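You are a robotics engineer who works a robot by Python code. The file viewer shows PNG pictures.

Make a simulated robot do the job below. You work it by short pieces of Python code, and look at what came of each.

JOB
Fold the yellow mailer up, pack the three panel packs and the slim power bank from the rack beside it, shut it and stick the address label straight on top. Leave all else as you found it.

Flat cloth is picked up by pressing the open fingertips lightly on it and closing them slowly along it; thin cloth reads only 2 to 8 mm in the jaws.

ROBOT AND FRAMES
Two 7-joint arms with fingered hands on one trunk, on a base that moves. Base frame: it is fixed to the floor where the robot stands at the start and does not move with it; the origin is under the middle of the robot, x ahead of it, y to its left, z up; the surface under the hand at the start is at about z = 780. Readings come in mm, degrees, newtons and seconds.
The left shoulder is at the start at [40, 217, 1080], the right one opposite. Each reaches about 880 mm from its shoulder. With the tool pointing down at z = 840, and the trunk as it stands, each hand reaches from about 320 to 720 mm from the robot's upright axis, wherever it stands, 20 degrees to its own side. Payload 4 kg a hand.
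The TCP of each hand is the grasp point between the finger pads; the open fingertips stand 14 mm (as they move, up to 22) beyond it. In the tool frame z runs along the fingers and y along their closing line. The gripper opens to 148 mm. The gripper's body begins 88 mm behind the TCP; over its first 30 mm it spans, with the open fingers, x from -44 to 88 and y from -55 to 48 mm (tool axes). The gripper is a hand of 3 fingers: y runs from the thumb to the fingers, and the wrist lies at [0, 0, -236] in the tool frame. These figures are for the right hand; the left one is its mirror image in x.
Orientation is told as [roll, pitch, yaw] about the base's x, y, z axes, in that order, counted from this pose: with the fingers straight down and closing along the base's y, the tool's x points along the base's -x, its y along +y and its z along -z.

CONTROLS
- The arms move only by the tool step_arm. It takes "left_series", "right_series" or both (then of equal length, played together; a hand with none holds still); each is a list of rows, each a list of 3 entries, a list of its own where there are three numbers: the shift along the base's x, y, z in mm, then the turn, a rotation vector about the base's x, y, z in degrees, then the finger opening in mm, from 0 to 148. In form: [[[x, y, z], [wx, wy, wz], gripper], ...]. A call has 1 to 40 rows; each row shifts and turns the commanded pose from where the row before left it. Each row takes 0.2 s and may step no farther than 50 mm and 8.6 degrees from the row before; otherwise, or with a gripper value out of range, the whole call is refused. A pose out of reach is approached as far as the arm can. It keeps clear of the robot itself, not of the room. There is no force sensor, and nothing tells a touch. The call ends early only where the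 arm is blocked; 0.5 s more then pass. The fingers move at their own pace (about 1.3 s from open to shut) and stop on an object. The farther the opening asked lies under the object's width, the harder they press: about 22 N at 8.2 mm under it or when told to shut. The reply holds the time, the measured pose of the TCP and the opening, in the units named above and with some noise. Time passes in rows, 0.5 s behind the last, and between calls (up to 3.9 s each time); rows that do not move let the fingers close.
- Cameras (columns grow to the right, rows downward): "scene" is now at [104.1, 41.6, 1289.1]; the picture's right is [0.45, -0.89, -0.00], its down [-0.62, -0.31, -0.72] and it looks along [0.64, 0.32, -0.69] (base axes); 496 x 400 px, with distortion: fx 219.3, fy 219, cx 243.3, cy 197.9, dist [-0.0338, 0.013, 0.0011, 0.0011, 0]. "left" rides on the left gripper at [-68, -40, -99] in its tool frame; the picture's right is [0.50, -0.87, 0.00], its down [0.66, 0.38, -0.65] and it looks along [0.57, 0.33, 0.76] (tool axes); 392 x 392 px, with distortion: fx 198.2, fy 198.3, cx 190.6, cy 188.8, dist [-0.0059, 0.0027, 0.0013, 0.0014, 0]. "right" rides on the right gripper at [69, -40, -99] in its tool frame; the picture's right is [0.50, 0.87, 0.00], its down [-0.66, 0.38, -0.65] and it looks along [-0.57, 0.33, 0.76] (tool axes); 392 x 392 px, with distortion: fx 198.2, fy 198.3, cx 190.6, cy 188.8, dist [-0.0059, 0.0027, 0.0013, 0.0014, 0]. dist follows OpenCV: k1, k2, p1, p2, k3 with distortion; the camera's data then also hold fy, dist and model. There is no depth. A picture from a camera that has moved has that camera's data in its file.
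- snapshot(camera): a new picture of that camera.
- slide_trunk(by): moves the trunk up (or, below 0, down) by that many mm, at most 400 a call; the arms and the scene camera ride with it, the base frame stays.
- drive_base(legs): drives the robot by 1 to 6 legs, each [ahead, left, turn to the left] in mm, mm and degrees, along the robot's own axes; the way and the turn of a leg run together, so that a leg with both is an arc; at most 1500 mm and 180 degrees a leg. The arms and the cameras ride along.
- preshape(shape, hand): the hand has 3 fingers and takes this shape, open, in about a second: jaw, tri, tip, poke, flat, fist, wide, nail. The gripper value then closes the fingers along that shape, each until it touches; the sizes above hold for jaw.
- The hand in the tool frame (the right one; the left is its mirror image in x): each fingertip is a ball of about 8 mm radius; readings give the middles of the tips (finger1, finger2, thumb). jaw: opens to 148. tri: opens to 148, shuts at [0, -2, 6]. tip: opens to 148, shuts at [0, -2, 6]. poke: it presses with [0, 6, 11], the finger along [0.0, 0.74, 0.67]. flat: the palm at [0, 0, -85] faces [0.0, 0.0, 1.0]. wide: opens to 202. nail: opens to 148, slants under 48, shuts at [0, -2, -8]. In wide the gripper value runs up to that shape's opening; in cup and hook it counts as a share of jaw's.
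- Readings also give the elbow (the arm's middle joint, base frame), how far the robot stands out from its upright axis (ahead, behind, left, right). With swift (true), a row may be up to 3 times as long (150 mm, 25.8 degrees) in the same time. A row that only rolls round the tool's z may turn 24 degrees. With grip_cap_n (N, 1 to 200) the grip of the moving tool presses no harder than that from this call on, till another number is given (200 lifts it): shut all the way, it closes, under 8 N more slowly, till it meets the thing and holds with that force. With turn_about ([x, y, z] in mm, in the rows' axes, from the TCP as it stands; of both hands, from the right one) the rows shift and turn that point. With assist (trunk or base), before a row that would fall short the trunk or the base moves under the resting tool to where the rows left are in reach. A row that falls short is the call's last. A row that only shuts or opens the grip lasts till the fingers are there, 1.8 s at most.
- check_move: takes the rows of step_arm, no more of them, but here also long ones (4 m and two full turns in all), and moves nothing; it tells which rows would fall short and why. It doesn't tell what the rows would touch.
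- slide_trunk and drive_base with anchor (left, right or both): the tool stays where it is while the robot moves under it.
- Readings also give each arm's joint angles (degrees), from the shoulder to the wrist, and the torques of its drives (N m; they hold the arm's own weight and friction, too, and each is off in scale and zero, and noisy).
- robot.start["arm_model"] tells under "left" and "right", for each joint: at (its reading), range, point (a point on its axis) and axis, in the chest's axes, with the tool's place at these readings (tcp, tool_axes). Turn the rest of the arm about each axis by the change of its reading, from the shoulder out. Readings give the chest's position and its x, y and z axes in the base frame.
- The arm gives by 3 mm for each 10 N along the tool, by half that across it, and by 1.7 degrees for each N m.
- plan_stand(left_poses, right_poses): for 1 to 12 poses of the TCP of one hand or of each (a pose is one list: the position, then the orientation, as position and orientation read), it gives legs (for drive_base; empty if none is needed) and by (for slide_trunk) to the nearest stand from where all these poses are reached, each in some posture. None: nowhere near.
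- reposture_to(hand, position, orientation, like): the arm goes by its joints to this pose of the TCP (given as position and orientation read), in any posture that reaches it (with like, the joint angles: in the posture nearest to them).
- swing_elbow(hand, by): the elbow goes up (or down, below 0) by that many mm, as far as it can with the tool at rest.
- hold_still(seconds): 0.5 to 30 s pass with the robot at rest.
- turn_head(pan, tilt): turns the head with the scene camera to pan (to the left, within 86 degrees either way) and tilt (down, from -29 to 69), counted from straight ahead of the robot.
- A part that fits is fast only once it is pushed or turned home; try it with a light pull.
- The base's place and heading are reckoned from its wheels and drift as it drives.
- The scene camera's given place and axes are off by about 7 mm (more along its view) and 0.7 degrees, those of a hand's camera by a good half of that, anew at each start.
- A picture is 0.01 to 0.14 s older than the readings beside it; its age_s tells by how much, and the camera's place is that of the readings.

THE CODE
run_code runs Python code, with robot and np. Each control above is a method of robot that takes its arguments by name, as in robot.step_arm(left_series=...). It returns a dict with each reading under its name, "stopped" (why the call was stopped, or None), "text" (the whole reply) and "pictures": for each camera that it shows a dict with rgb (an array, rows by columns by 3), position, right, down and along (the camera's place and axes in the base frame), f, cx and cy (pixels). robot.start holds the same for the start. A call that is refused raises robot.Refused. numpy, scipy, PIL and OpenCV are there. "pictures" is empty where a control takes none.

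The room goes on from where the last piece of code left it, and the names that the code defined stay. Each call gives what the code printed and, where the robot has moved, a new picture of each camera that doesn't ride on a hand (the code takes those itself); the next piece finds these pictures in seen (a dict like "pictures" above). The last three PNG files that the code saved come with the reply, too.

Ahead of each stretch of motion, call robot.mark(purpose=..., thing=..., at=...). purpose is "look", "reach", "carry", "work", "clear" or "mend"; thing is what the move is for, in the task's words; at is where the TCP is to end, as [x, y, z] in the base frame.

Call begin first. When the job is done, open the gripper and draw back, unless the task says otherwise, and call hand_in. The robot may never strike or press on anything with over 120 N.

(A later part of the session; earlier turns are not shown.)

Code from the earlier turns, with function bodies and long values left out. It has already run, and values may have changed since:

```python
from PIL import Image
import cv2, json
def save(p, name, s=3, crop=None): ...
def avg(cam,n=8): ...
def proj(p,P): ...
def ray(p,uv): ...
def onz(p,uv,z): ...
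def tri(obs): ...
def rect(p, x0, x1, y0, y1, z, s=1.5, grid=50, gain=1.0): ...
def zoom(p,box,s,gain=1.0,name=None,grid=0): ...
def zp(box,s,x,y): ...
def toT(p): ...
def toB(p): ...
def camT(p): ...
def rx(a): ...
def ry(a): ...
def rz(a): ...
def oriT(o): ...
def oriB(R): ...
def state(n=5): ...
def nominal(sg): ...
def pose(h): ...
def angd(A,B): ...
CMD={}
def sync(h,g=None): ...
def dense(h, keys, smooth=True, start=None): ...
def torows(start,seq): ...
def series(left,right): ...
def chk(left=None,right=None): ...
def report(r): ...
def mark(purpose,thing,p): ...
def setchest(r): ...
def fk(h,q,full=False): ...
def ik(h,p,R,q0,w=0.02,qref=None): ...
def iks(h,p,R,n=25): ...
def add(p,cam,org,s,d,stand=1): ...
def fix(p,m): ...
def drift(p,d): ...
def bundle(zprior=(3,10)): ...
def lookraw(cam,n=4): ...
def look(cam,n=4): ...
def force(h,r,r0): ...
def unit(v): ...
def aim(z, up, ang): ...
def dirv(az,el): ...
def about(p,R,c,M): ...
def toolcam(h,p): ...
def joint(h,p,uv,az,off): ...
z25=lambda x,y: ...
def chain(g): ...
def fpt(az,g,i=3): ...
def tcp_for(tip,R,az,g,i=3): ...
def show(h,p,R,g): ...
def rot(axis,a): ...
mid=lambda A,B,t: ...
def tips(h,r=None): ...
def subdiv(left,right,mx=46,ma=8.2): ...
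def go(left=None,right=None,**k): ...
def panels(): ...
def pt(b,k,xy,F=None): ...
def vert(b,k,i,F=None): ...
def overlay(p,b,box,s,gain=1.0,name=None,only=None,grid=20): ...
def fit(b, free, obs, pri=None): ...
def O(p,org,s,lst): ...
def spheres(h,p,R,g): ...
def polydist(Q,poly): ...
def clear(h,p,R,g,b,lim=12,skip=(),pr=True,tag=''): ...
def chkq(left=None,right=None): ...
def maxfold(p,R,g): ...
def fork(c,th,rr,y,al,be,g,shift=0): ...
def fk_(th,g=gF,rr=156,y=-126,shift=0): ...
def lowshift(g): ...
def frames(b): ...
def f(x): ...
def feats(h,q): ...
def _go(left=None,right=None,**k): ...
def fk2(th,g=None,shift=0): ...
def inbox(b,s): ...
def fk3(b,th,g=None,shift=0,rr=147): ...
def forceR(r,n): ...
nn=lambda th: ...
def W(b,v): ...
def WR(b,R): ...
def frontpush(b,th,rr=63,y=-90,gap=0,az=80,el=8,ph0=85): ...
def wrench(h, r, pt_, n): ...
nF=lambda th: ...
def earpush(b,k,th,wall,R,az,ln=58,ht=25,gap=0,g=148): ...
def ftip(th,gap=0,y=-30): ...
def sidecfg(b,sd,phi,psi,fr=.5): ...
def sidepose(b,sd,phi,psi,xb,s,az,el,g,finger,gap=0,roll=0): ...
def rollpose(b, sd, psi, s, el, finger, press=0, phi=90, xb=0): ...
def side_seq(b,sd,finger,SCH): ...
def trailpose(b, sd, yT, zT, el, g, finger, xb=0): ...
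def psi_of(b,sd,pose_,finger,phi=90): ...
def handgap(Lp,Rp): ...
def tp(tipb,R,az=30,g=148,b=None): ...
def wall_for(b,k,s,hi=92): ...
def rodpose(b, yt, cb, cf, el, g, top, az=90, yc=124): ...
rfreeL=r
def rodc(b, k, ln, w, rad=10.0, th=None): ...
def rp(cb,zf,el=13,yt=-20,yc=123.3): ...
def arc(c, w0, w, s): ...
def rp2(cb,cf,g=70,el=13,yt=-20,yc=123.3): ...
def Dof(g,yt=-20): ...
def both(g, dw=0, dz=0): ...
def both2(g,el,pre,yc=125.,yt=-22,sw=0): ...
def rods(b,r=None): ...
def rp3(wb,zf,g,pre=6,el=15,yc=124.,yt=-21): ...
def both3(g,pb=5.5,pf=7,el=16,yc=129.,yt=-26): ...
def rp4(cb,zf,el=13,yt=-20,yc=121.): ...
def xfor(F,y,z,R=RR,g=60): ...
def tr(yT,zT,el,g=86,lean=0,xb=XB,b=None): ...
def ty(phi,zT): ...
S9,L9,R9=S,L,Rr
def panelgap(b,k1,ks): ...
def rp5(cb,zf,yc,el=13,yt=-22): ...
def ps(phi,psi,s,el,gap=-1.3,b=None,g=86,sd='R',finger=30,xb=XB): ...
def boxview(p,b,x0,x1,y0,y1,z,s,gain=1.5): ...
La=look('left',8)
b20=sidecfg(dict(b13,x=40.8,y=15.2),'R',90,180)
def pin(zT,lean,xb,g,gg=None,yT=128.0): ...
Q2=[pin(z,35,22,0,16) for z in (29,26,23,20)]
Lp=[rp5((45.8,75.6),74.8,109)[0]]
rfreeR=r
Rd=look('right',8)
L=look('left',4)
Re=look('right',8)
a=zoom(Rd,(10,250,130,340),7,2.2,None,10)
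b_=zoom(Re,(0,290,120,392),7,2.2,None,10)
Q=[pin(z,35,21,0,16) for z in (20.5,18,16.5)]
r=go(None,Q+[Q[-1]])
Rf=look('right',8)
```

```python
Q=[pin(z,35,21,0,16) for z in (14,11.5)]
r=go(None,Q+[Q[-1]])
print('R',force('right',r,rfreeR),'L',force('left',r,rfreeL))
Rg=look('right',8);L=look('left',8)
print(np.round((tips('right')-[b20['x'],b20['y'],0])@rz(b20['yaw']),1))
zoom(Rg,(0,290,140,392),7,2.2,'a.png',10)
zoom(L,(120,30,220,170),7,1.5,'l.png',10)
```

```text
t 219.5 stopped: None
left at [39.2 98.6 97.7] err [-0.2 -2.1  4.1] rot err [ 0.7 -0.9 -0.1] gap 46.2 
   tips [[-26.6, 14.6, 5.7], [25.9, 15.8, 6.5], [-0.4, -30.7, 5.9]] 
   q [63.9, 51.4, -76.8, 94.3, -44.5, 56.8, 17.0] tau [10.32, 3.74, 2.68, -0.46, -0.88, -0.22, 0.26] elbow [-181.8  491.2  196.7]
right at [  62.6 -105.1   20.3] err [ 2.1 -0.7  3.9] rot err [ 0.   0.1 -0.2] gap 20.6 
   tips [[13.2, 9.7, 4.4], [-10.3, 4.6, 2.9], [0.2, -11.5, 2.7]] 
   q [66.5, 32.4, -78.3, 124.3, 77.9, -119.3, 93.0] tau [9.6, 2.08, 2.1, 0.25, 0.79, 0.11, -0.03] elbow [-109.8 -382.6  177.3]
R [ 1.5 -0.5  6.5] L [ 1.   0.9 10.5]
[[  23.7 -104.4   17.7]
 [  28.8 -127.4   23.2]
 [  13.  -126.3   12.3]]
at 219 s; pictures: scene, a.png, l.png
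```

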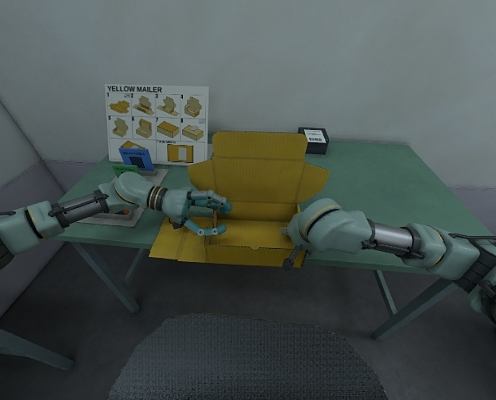

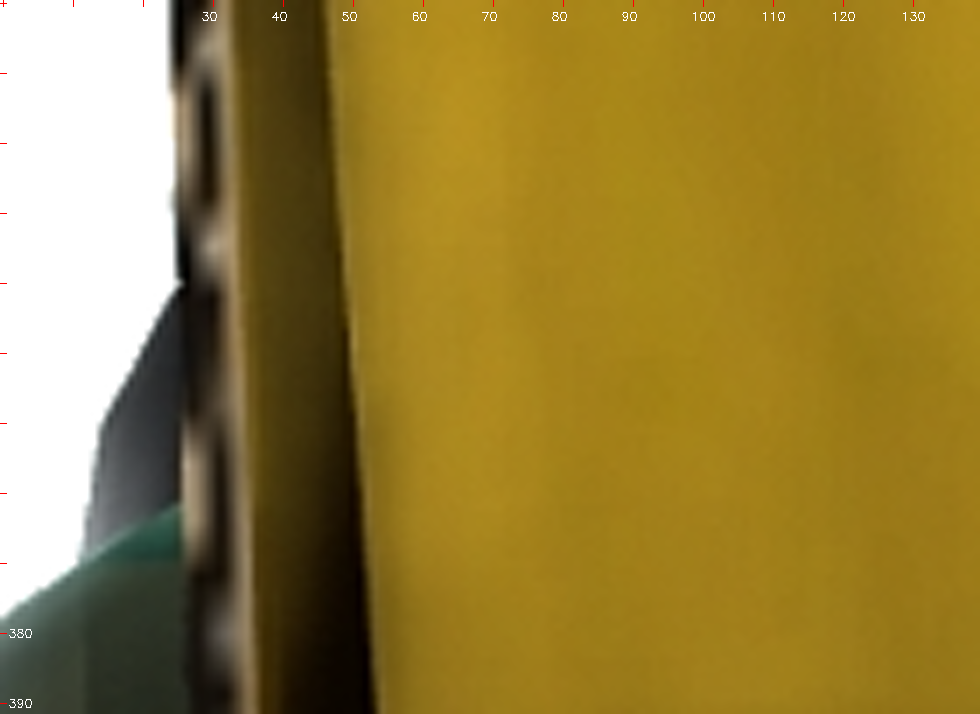

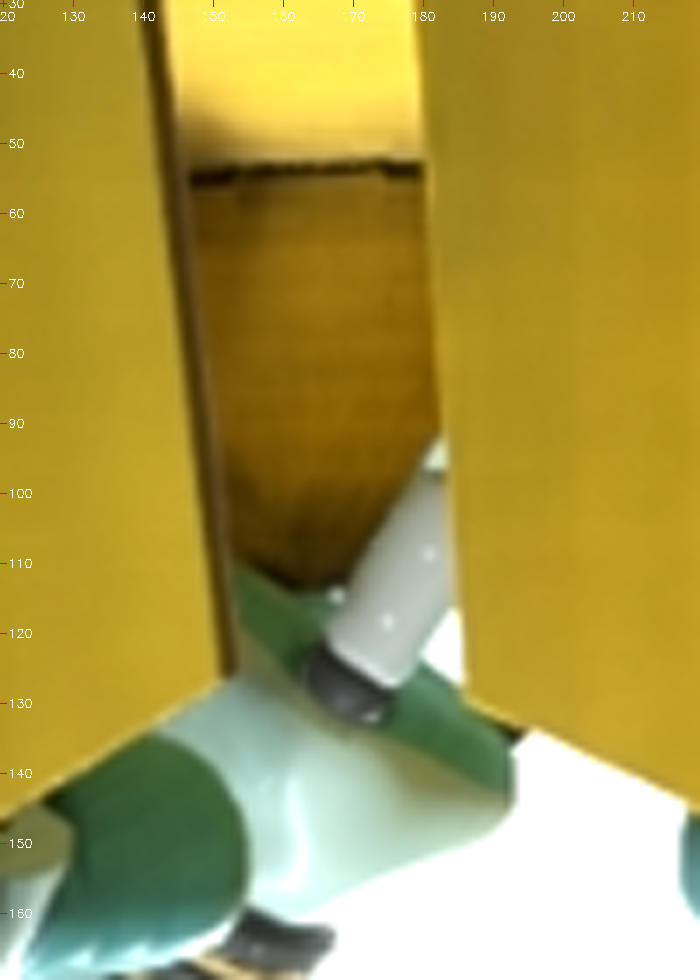

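```python
Lg=L
Q=[pin(13,ln_,21,0,16) for ln_ in (37.5,40)]
r=go(None,Q+[Q[-1]])
print('R',force('right',r,rfreeR),'L',force('left',r,rfreeL))
Lh=look('left',8)
print(np.round((tips('right')-[b20['x'],b20['y'],0])@rz(b20['yaw']),1))
Image.fromarray(np.vstack([zoom(p,(135,42,190,66),16,1.5,None,5) for p in (La,Lg,Lh)])).save('l.png')
```

```text
t 220.7 stopped: None
left at [38.4 99.8 98.3] err [-1.  -0.9  4.7] rot err [ 0.6 -0.6  0. ] gap 46.9 
   tips [[-27.3, 16.5, 5.6], [25.9, 15.8, 6.5], [-0.4, -30.7, 5.9]] 
   q [63.9, 51.5, -76.9, 94.6, -44.4, 56.6, 17.4] tau [11.04, 5.09, 2.01, -1.07, -1.18, -0.6, 0.13] elbow [-181.5  493.5  195.9]
right at [  63.2 -105.3   23.4] err [ 3.2 -0.9  5.8] rot err [ 0.2  2.1 -0.4] gap 17.4 
   tips [[13.7, 8.1, 5.3], [-9.3, 3.3, 2.7], [0.1, -12.3, 3.7]] 
   q [65.6, 32.7, -78.6, 126.0, 74.5, -120.0, 94.3] tau [7.18, 2.29, 0.14, 0.85, 0.85, -0.16, -0.25] elbow [-113.5 -382.2  171.9]
R [1.5 1.7 8.8] L [-0.4 -0.3 11.8]
[[  23.8 -105.    19.4]
 [  27.8 -127.4   25.8]
 [  14.1 -126.9   13.9]]
at 221 s; pictures: scene, l.png
```

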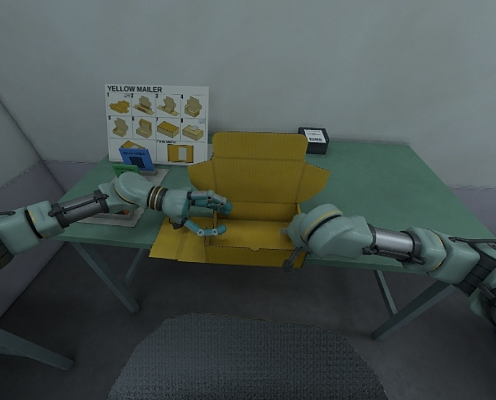

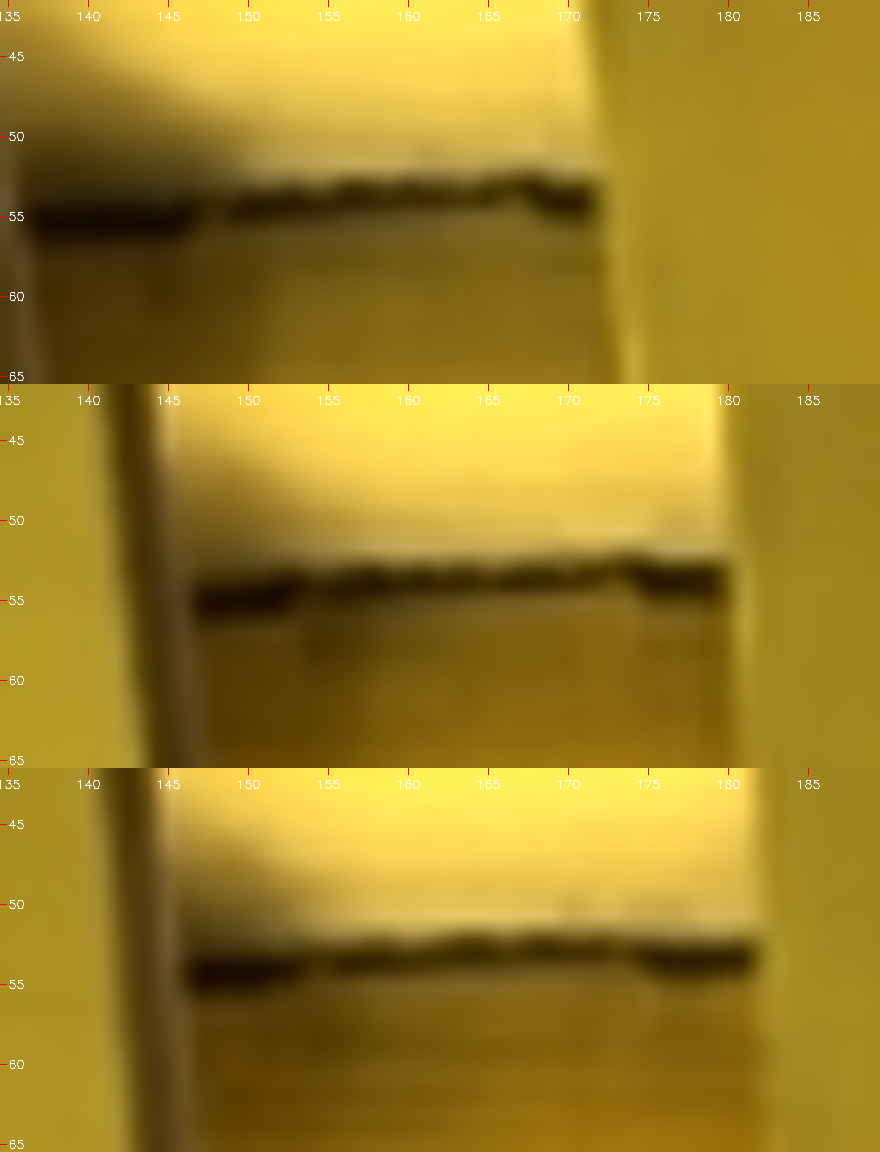

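```python
p0,R0,g0=CMD['right']
Q=[(p0,R0,g) for g in (22,26,30)]
r=go(None,Q+[Q[-1]],grip_cap_n=20)
print('R',force('right',r,rfreeR),'L',force('left',r,rfreeL))
Li=look('left',8);Ri=look('right',4)
print(np.round((tips('right')-[b20['x'],b20['y'],0])@rz(b20['yaw']),1))
Image.fromarray(np.vstack([zoom(p,(135,42,190,66),16,1.5,None,5) for p in (Lh,Li)])).save('l.png')
zoom(Li,(120,30,220,170),6,1.5,'a.png',10)
```

```text
t 222.8 stopped: None
left at [38.2 99.2 98.6] err [-1.2 -1.6  5. ] rot err [ 0.6 -0.3  0.1] gap 45.5 
   tips [[-26.4, 15.0, 6.2], [25.9, 15.8, 6.5], [-0.4, -30.7, 5.9]] 
   q [64.0, 51.4, -77.0, 94.3, -44.4, 56.8, 17.5] tau [11.21, 4.3, 2.21, -0.91, -1.22, -0.45, -0.02] elbow [-180.6  486.9  194.3]
right at [  63.4 -106.6   25.3] err [ 3.3 -2.1  7.7] rot err [ 0.2  0.9 -0.3] gap 30.2 
   tips [[20.7, 12.5, 6.3], [-20.3, 10.6, 6.6], [0.0, -21.7, 5.3]] 
   q [65.3, 32.8, -78.7, 126.5, 73.2, -120.0, 94.4] tau [5.81, 3.21, -0.92, -0.16, 1.73, 0.06, -0.11] elbow [-112.5 -386.7  170.9]
R [ 2.9  2.9 12.3] L [ 0.1  0.1 11.7]
[[  24.9  -98.    20.8]
 [  39.5 -134.6   32.3]
 [   9.1 -132.9    9.3]]
at 223 s; pictures: scene, l.png, a.png
```

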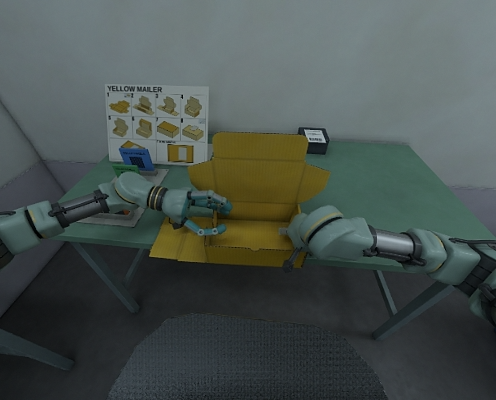

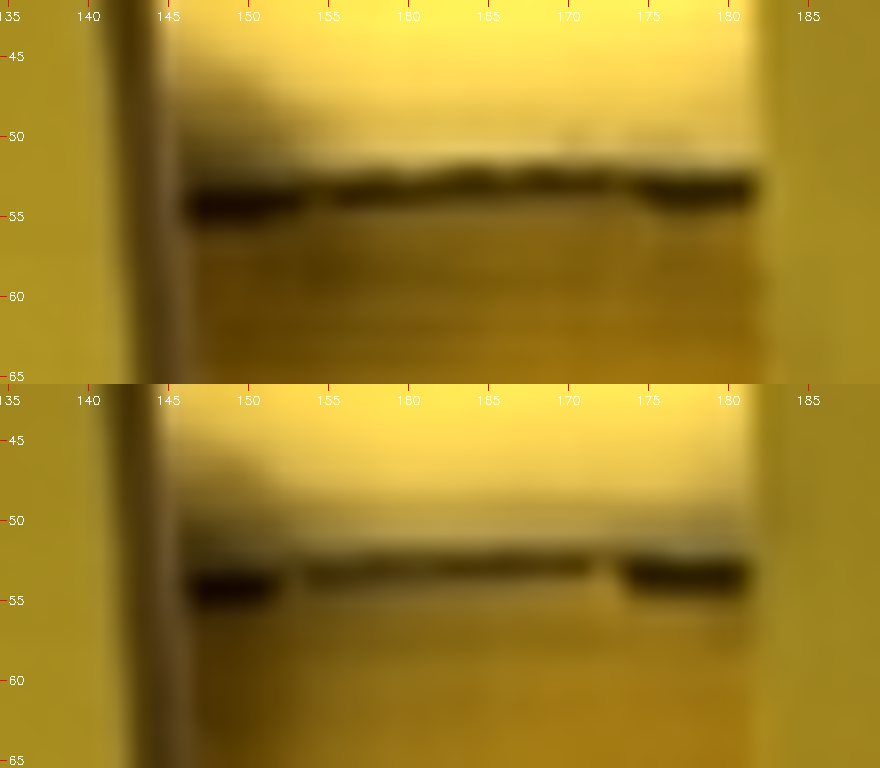

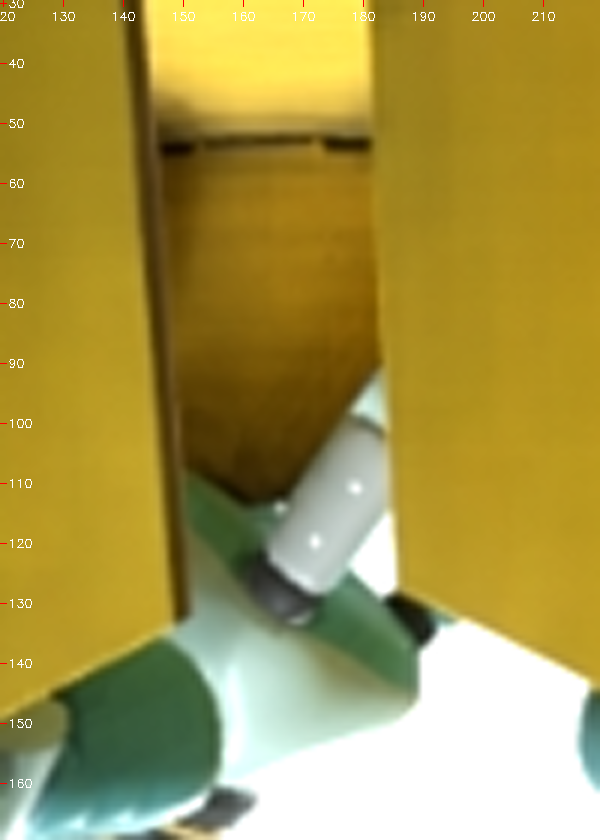

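```python
def onx(p,uv,b,X):
    d=ray(p,uv);d=d if d.ndim==1 else d[0]
    Rb=rz(b['yaw']);o=(p['position']-[b['x'],b['y'],0])@Rb;d=d@Rb;return o+d*(X-o[0])/d[0]
for nm,p,pts in (('Rd',Rd,{'outer cap':((29,307.5),-77),'outer edge L':((25,280),-77),'outer edge R':((33,280),-77),'spine start':((56,300),-74),'spine end':((75,310),-74),'inner L':((72,292),-74),'inner R':((78.5,292),-74),'F corner':((49,293.5),-81),'F top2':((125,269),-81)}),('Re',Re,{'outer cap':((27.5,361.5),-77),'outer edge L':((22,330),-77),'outer edge R':((30,330),-77),'spine start':((57,349),-74),'spine end':((77,362.5),-74),'inner L':((75,345),-74),'inner R':((81,345),-74),'F corner':((49,354.5),-81),'F top2':((115,343.5),-81)})):
    print(nm,(p['position']-[b20['x'],b20['y'],0])@rz(b20['yaw']))
    for k,(uv,X) in pts.items(): print('   ',k,np.round(onx(p,np.array(uv,float),b20,X),1))
zoom(Rd,(10,0,70,60),12,2.2,'a.png',10)
zoom(Rd,(15,270,105,320),11,2.5,'b.png',10)
zoom(Ri,(0,0,392,392),2,1.4,'r.png',20)
```

```text
Rd [-96.6 -78.7  75.9]
    outer cap [ -77.  -116.6   76.4]
    outer edge L [ -77.  -117.4   72.3]
    outer edge R [ -77.  -115.3   72.7]
    spine start [ -74.  -115.    76.6]
    spine end [ -74.  -110.8   78.8]
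    inner L [ -74.  -111.    76.2]
    inner R [ -74.  -109.6   76.4]
    F corner [ -81.  -104.9   75.5]
    F top2 [-81.  -93.3  75.5]
Re [-94.7 -77.7  68.9]
    outer cap [ -77.  -112.9   75.6]
    outer edge L [ -77.  -113.9   71.8]
    outer edge R [ -77.  -112.1   72.1]
    spine start [ -74.  -111.7   75.8]
    spine end [ -74.  -107.9   77.7]
    inner L [ -74.  -107.9   75.7]
    inner R [ -74.  -106.8   75.8]
    F corner [ -81.  -101.5   73.8]
    F top2 [-81.  -93.   73.7]
at 223 s; pictures: a.png, b.png, r.png
```

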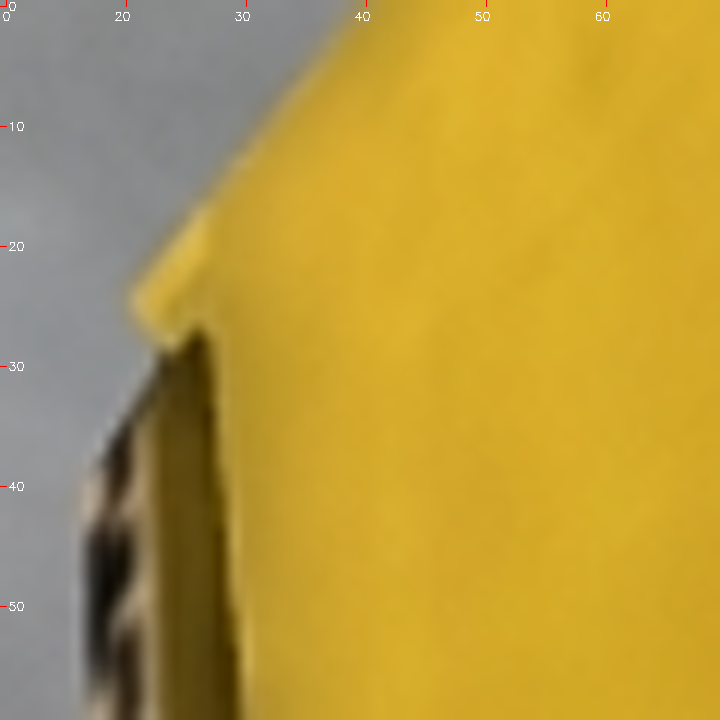

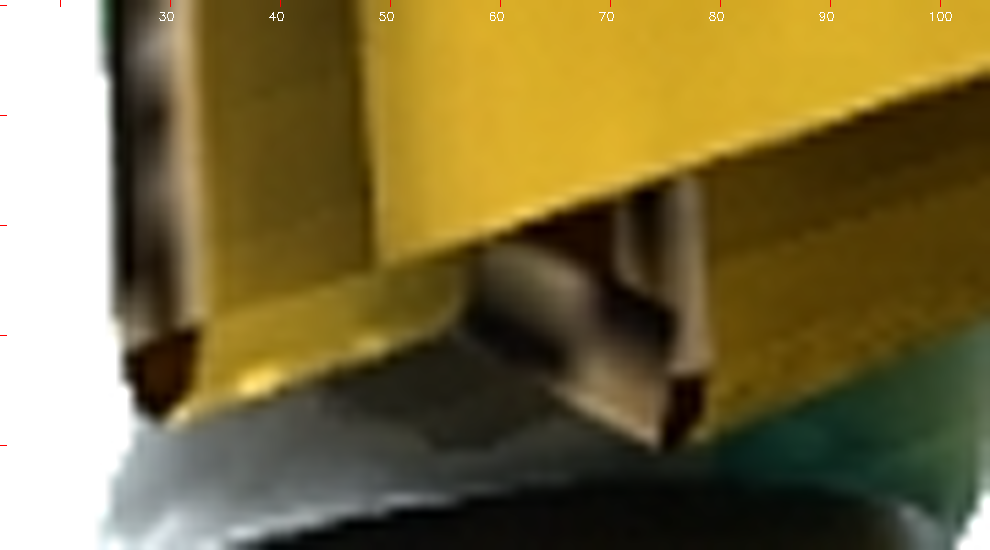

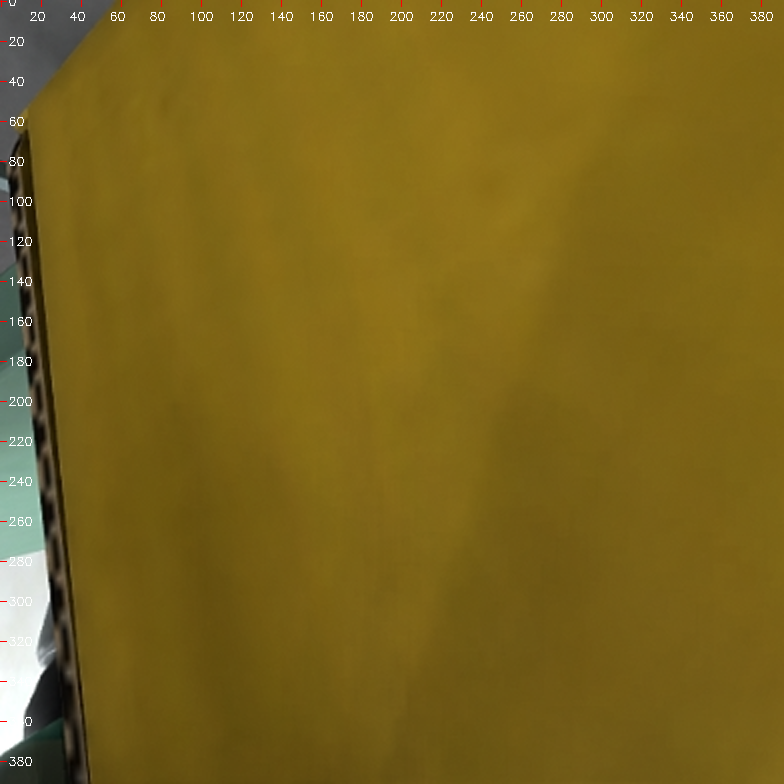

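```python
Q=[pin(13.5,39,22,20,16),pin(14,38,24,10,16),pin(14,38,25,0,16),pin(14,38,25,0,16),pin(12.5,40.5,25,0,16),pin(11,43,25,0,16),pin(9.5,45.5,25,0,16)]
Lp=[rp5((45.8,73.8),73.3,109)[0]]
print(chkq(None,Q))
r=go(Lp,Q+[Q[-1]],grip_cap_n=8)
print('R',force('right',r,rfreeR),'L',force('left',r,rfreeL))
Lj=look('left',8);Rj=look('right',4)
print(np.round((tips('right')-[b20['x'],b20['y'],0])@rz(b20['yaw']),1))
Image.fromarray(np.vstack([zoom(p,(135,42,190,66),16,1.5,None,5) for p in (Lh,Lj)])).save('l.png')
zoom(Lj,(120,30,220,170),6,1.5,'a.png',10)
```

```text
every row is in reach
t 225.1 stopped: None
left at [38.9 99.8 98.7] err [-0.6 -0.9  6.8] rot err [ 0.8 -0.6 -0. ] gap 45.9 
   tips [[-28.7, 17.5, 7.6], [25.9, 15.8, 6.5], [-0.4, -30.7, 5.9]] 
   q [64.1, 51.4, -77.0, 94.2, -44.5, 56.9, 17.6] tau [8.65, 5.48, 0.94, -1.76, -1.58, -0.98, 0.16] elbow [-185.1  489.2  194.9]
right at [  67.2 -106.4   25.9] err [ 3.5 -2.  12.2] rot err [-0.1  3.3 -1.3] gap 6.8 
   tips [[16.5, 7.0, 5.1], [-6.4, 1.2, 4.9], [-0.4, -9.1, 7.4]] 
   q [63.6, 32.2, -78.8, 126.8, 69.1, -121.7, 95.7] tau [4.45, 2.55, -1.46, 0.39, 0.59, 0.45, -0.33] elbow [-118.9 -381.6  160.5]
R [-4.  -1.5 14.4] L [-1.6  0.3 15. ]
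[[  26.4 -104.3   20.7]
 [  30.5 -127.2   25.2]
 [  23.4 -127.    15.3]]
at 225 s; pictures: scene, l.png, a.png
```

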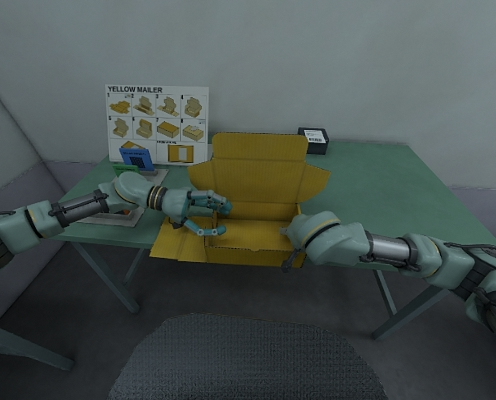

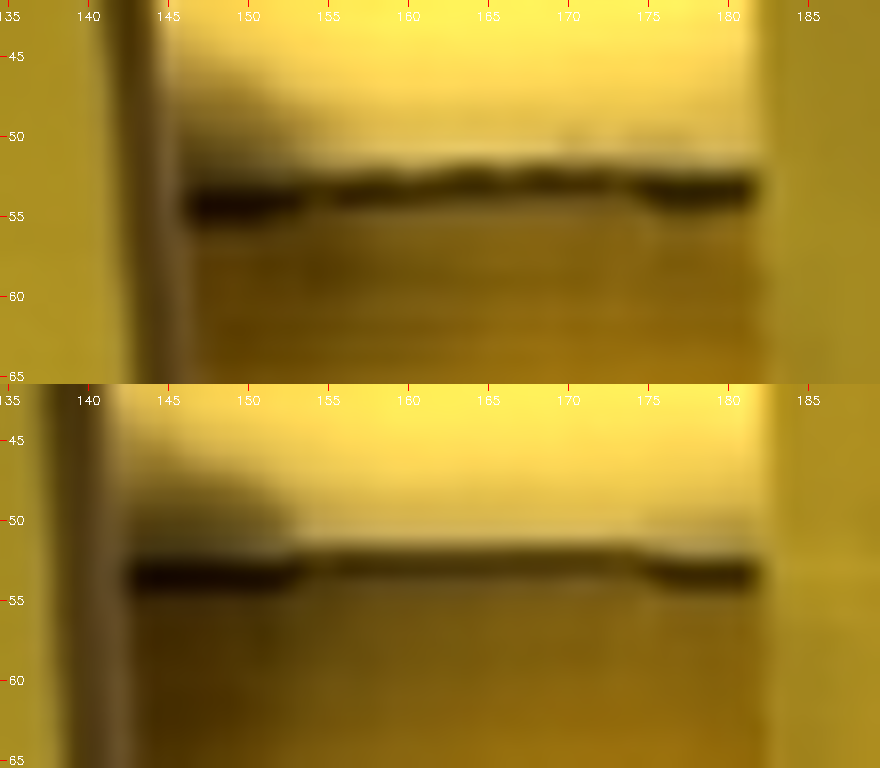

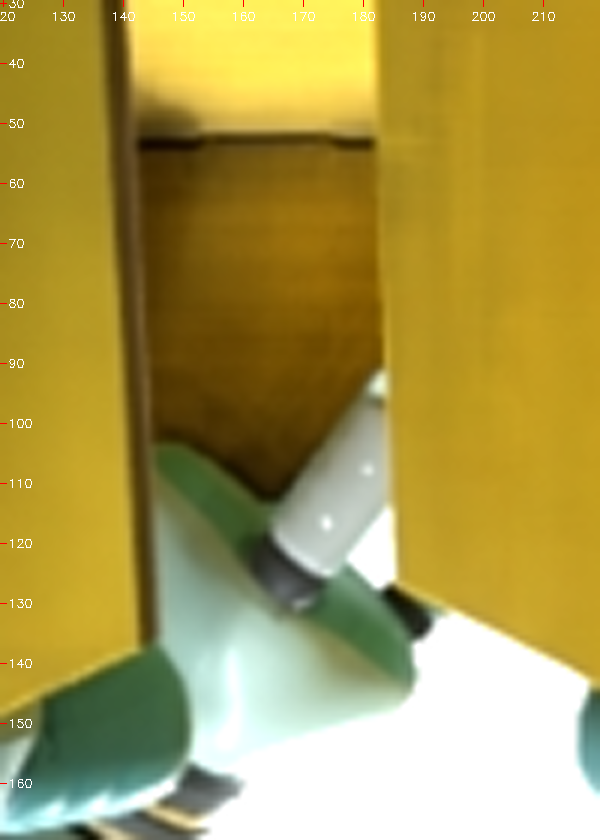

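```python
for nm,p,cols in (('La',La,((138,145),(168,171))),('Lg',Lg,((148,151),(176,179))),('Lh',Lh,((147,151),(176,180))),('Li',Li,((147,150),(175,180))),('Lj',Lj,((144,151),(176,180)))):
    o=[]
    for a,b_ in cols+(((158,166),)):
        f=(p['f32'][47:60,a:b_+1,:2].mean((1,2))/255)**2.2
        top=f[:3].mean();bot=f[-3:].mean();i=int(f.argmin());ref=np.where(np.arange(13)<i,f[i-2],f[min(i+3,12)])
        d=np.clip(1-f/ref,0,1)[i-1:i+3];o.append((round(float(d.sum()),2),round(float(47+i-1+(d*np.arange(4)).sum()/d.sum()),2)))
    print(nm,o)
Sj=look('scene',8)
overlay(Sj,dict(b20,F=87,B=88),(130,110,380,280),4,1.4,name='s.png',only=['base','F','B','lid','tuck','iL','oL'])
overlay(Rj,dict(b20,F=87,B=88),(0,0,392,392),2,1.4,'r.png',only=['F','oR'])
overlay(Lj,dict(b20,F=87,B=88,eFL=80,eBL=88),(0,0,392,250),2.5,name='l.png',only=['eFL','eBL','iR'])
```

```text
La [(2.71, 55.41), (2.4, 54.07), (1.74, 53.75)]
Lg [(2.46, 55.07), (2.44, 53.98), (1.99, 53.89)]
Lh [(2.79, 54.41), (2.07, 53.77), (2.04, 53.08)]
Li [(2.61, 54.36), (2.26, 53.88), (1.76, 52.93)]
Lj [(2.08, 53.75), (1.98, 53.33), (1.74, 52.85)]
at 225 s; pictures: s.png, r.png, l.png
```

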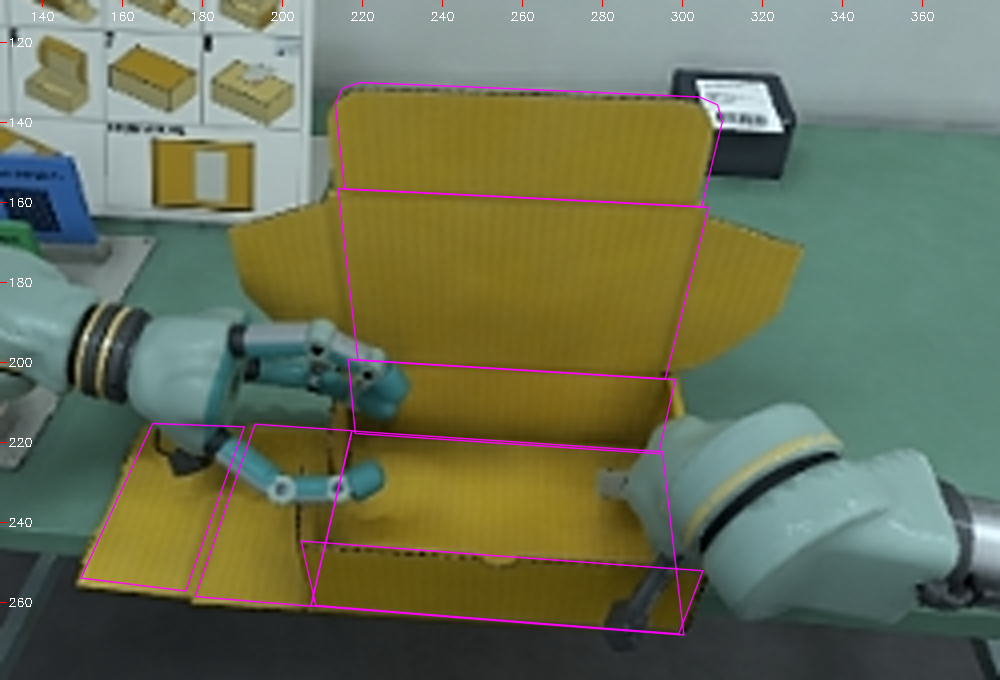

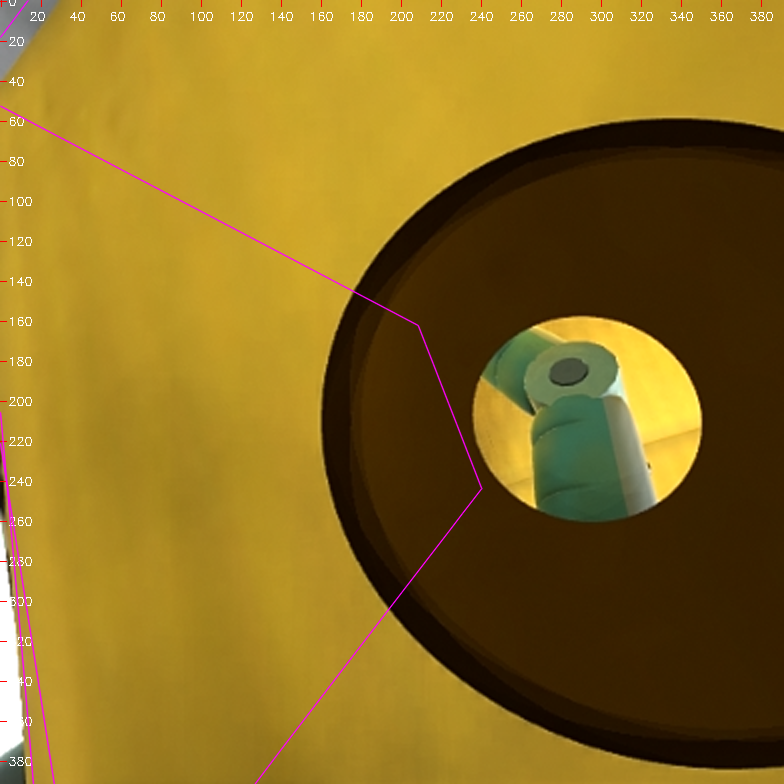

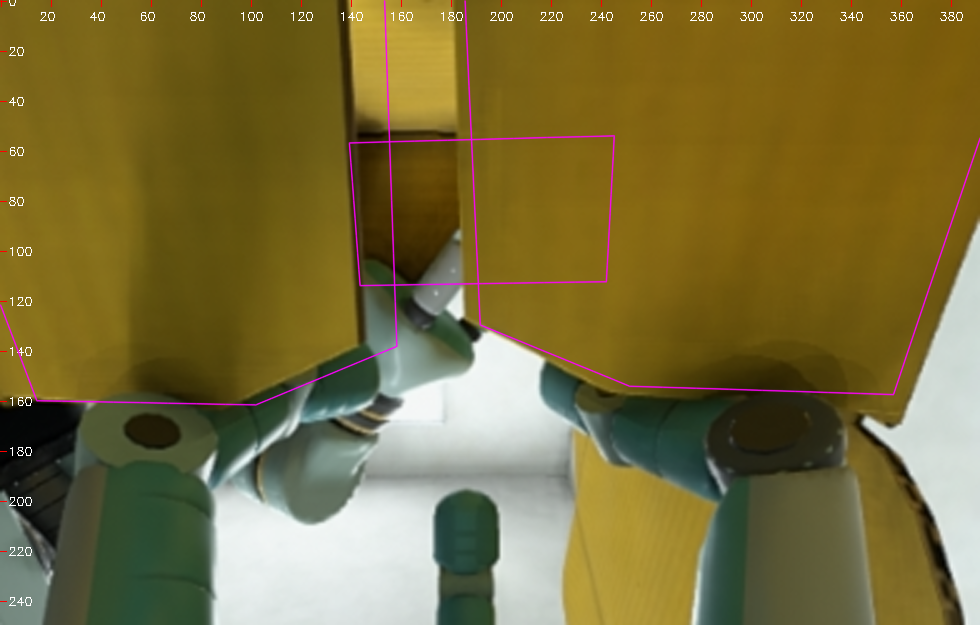

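```python
Q=[pin(10.5,44.5,25,18,16),pin(12,43,25,22,16),pin(13.5,41.5,25,26,16),pin(15,40.5,25,26,16),pin(16.5,39.5,25,26,16),pin(18,38.7,25,26,16),pin(19.5,38,25,26,16),pin(21,37.3,25,26,16),pin(22.5,36.6,24,26,16),pin(24,36,24,26,16),pin(27,35,23,26,16),pin(31,35,22,26,16)]
r=go(None,Q)
print('R',force('right',r,rfreeR),'L',force('left',r,rfreeL))
Lk=look('left',8);Rk_=look('right',8)
print(np.round((tips('right')-[b20['x'],b20['y'],0])@rz(b20['yaw']),1))
Image.fromarray(np.vstack([zoom(p,(135,42,190,66),16,1.5,None,5) for p in (Lj,Lk)])).save('l.png')
zoom(Rk_,(0,250,140,360),7,2.2,'a.png',10)
```

```text
t 228.2 stopped: None
left at [ 38.9 100.   98.2] err [-0.5 -0.8  6.2] rot err [ 0.9 -0.6 -0.2] gap 45.8 
   tips [[-27.1, 15.4, 6.3], [25.9, 15.8, 6.5], [-0.4, -30.7, 5.9]] 
   q [64.2, 51.4, -77.0, 94.2, -44.6, 57.1, 17.5] tau [8.85, 4.21, 0.43, -0.38, -1.34, -0.34, 0.19] elbow [-185.1  489.2  194.9]
right at [  63.6 -103.9   34.9] err [ 2.1  0.5 -1.1] rot err [ 0.2 -0.2 -0.2] gap 25.2 
   tips [[17.9, 8.8, 5.8], [-17.6, 11.1, 5.7], [-0.2, -21.7, 6.0]] 
   q [68.4, 32.3, -77.7, 125.1, 80.9, -121.0, 94.4] tau [14.26, 2.37, 5.87, 0.87, -0.37, -0.57, 0.02] elbow [-103.5 -379.8  184.3]
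R [ 2.3  0.3 -3.7] L [ 1.4  1.9 14.2]
[[  23.   -99.6   29.4]
 [  39.  -129.3   40.8]
 [   8.9 -130.4   19.1]]
at 228 s; pictures: scene, l.png, a.png
```

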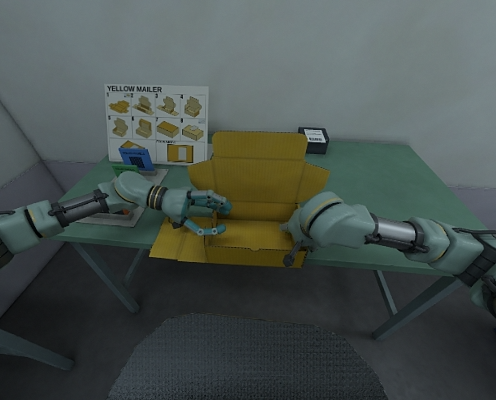

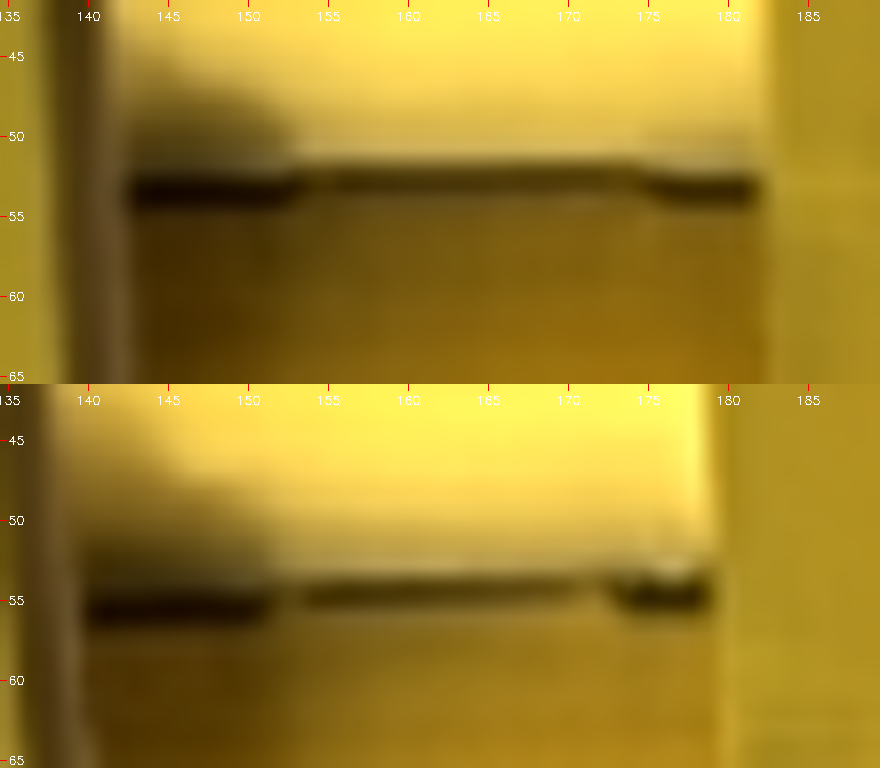

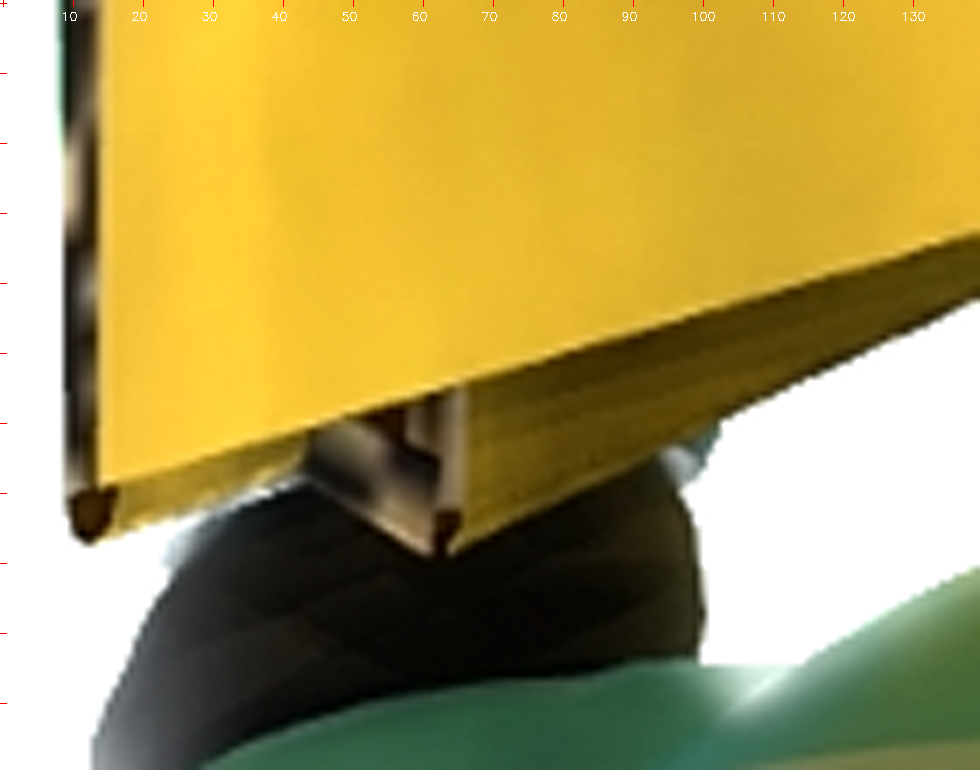

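```python
def spine(p,a,b_):
    A=onx(p,np.array(a,float),b20,-74);B=onx(p,np.array(b_,float),b20,-74);d=B-A;return np.round(A,1),np.round(B,1),round(float(np.degrees(np.arctan2(d[2],d[1]))),1)
print(spine(Rk_,(44,317.5),(62,328.5)))
Q=[pin(34,35,22,38,16),pin(37,35,22,50,16),pin(39,35,22,58,16)]
r=go(None,Q+[Q[-1]])
Ll=look('left',8);Rl=look('right',8)
print(np.round((tips('right')-[b20['x'],b20['y'],0])@rz(b20['yaw']),1))
zoom(Ll,(120,30,220,170),6,1.5,'l.png',10)
zoom(Rl,(0,220,140,330),7,2.2,'a.png',10)
```

```text
(array([ -74. , -113.6,   77.5]), array([ -74. , -109.6,   79.5]), 26.9)
t 229.7 stopped: None
left at [38.8 99.8 98.3] err [-0.7 -0.9  6.4] rot err [ 0.9 -0.7 -0.1] gap 46.4 
   tips [[-26.6, 15.3, 5.8], [25.9, 15.8, 6.5], [-0.4, -30.7, 5.9]] 
   q [64.2, 51.4, -77.0, 94.2, -44.6, 57.1, 17.5] tau [8.22, 4.02, 0.81, -0.59, -1.36, -0.37, 0.16] elbow [-185.1  489.2  194.9]
right at [  62.6 -104.9   43.7] err [ 1.1 -0.4 -0.2] rot err [ 0.3 -0.2 -0.2] gap 59.3 
   tips [[34.3, 20.9, 6.1], [-32.8, 17.8, 5.4], [0.4, -37.6, 5.7]] 
   q [69.6, 32.3, -77.6, 125.5, 82.5, -121.7, 95.2] tau [13.64, 0.58, 5.3, 0.98, -0.37, -0.29, -0.05] elbow [-102.8 -378.4  191. ]
[[  24.1  -80.3   39.5]
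 [  48.7 -140.1   57.6]
 [  -3.9 -138.7   20.1]]
at 230 s; pictures: scene, l.png, a.png
```

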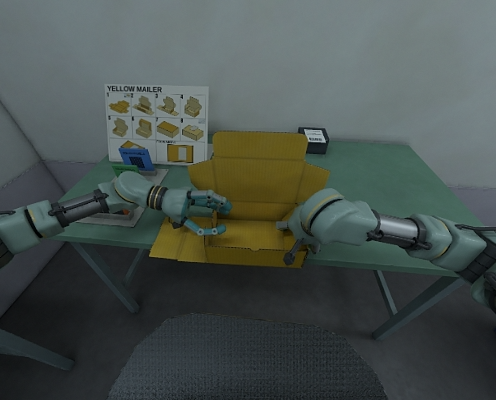

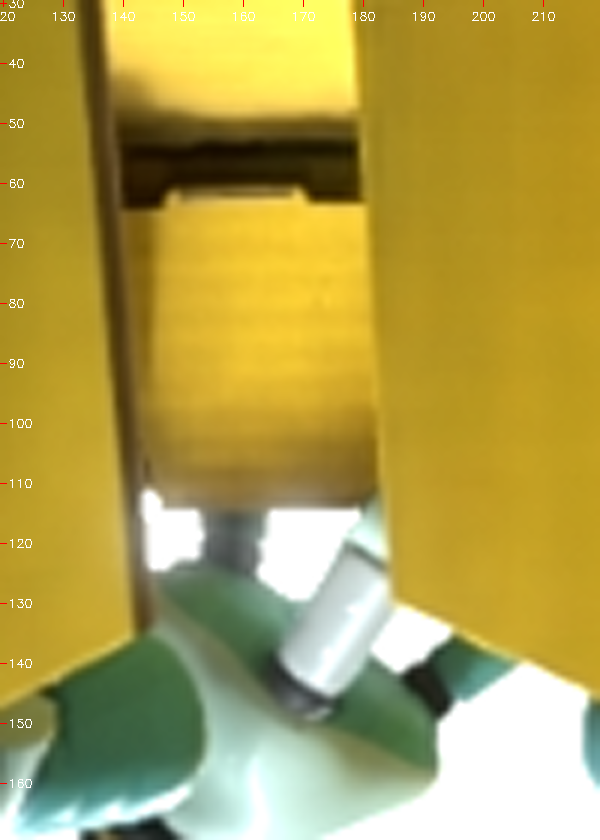

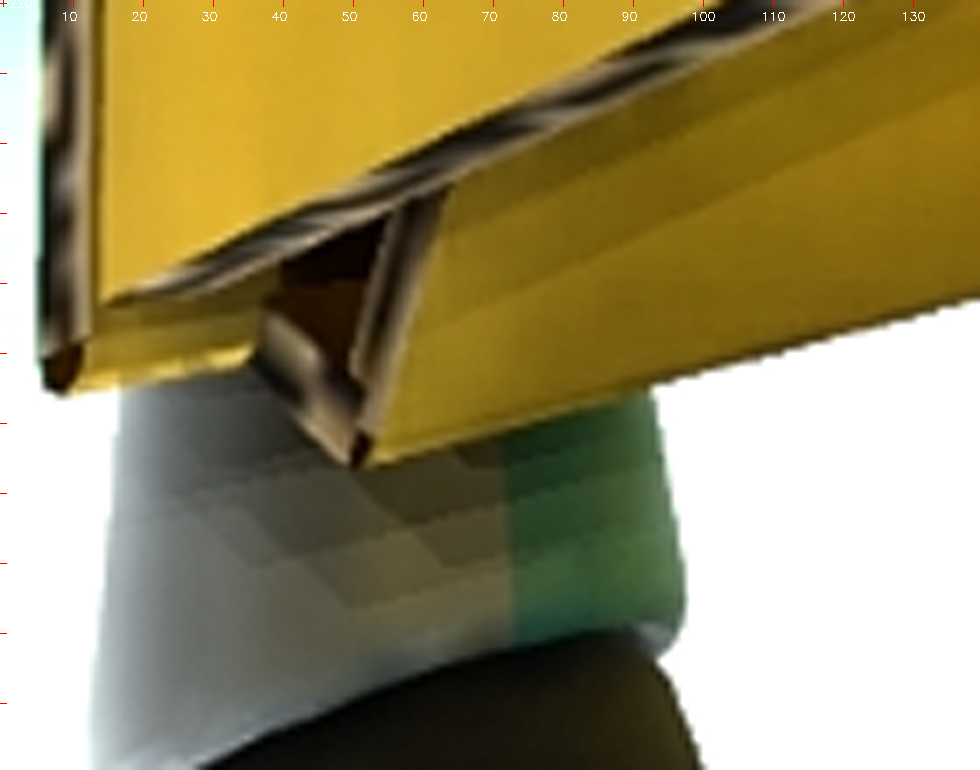

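```python
print(spine(Rl,(36.5,272),(50.5,286)))
ims=[]
for n,(u,v) in (('R12',(181,36)),('R10',(141,34)),('R26',(140,40)),('R29',(100,72)),('R28',(50,112)),('R9',(255,10))):
    p=globals()[n];u0=max(0,u-22);v0=max(0,v-22)
    ims.append(cv2.putText(zoom(p,(u0,v0,u0+44,v0+44),11,1.7,None,10).copy(),n,(300,40),0,1,(255,0,0),2))
Image.fromarray(np.vstack([np.hstack(ims[:3]),np.hstack(ims[3:])])).save('a.png')
zoom(R9,(180,0,392,260),4,1.8,'b.png',20)
```

```text
(array([ -74. , -117.8,   79.1]), array([ -74. , -114.3,   82.2]), 40.6)
at 230 s; pictures: a.png, b.png
```

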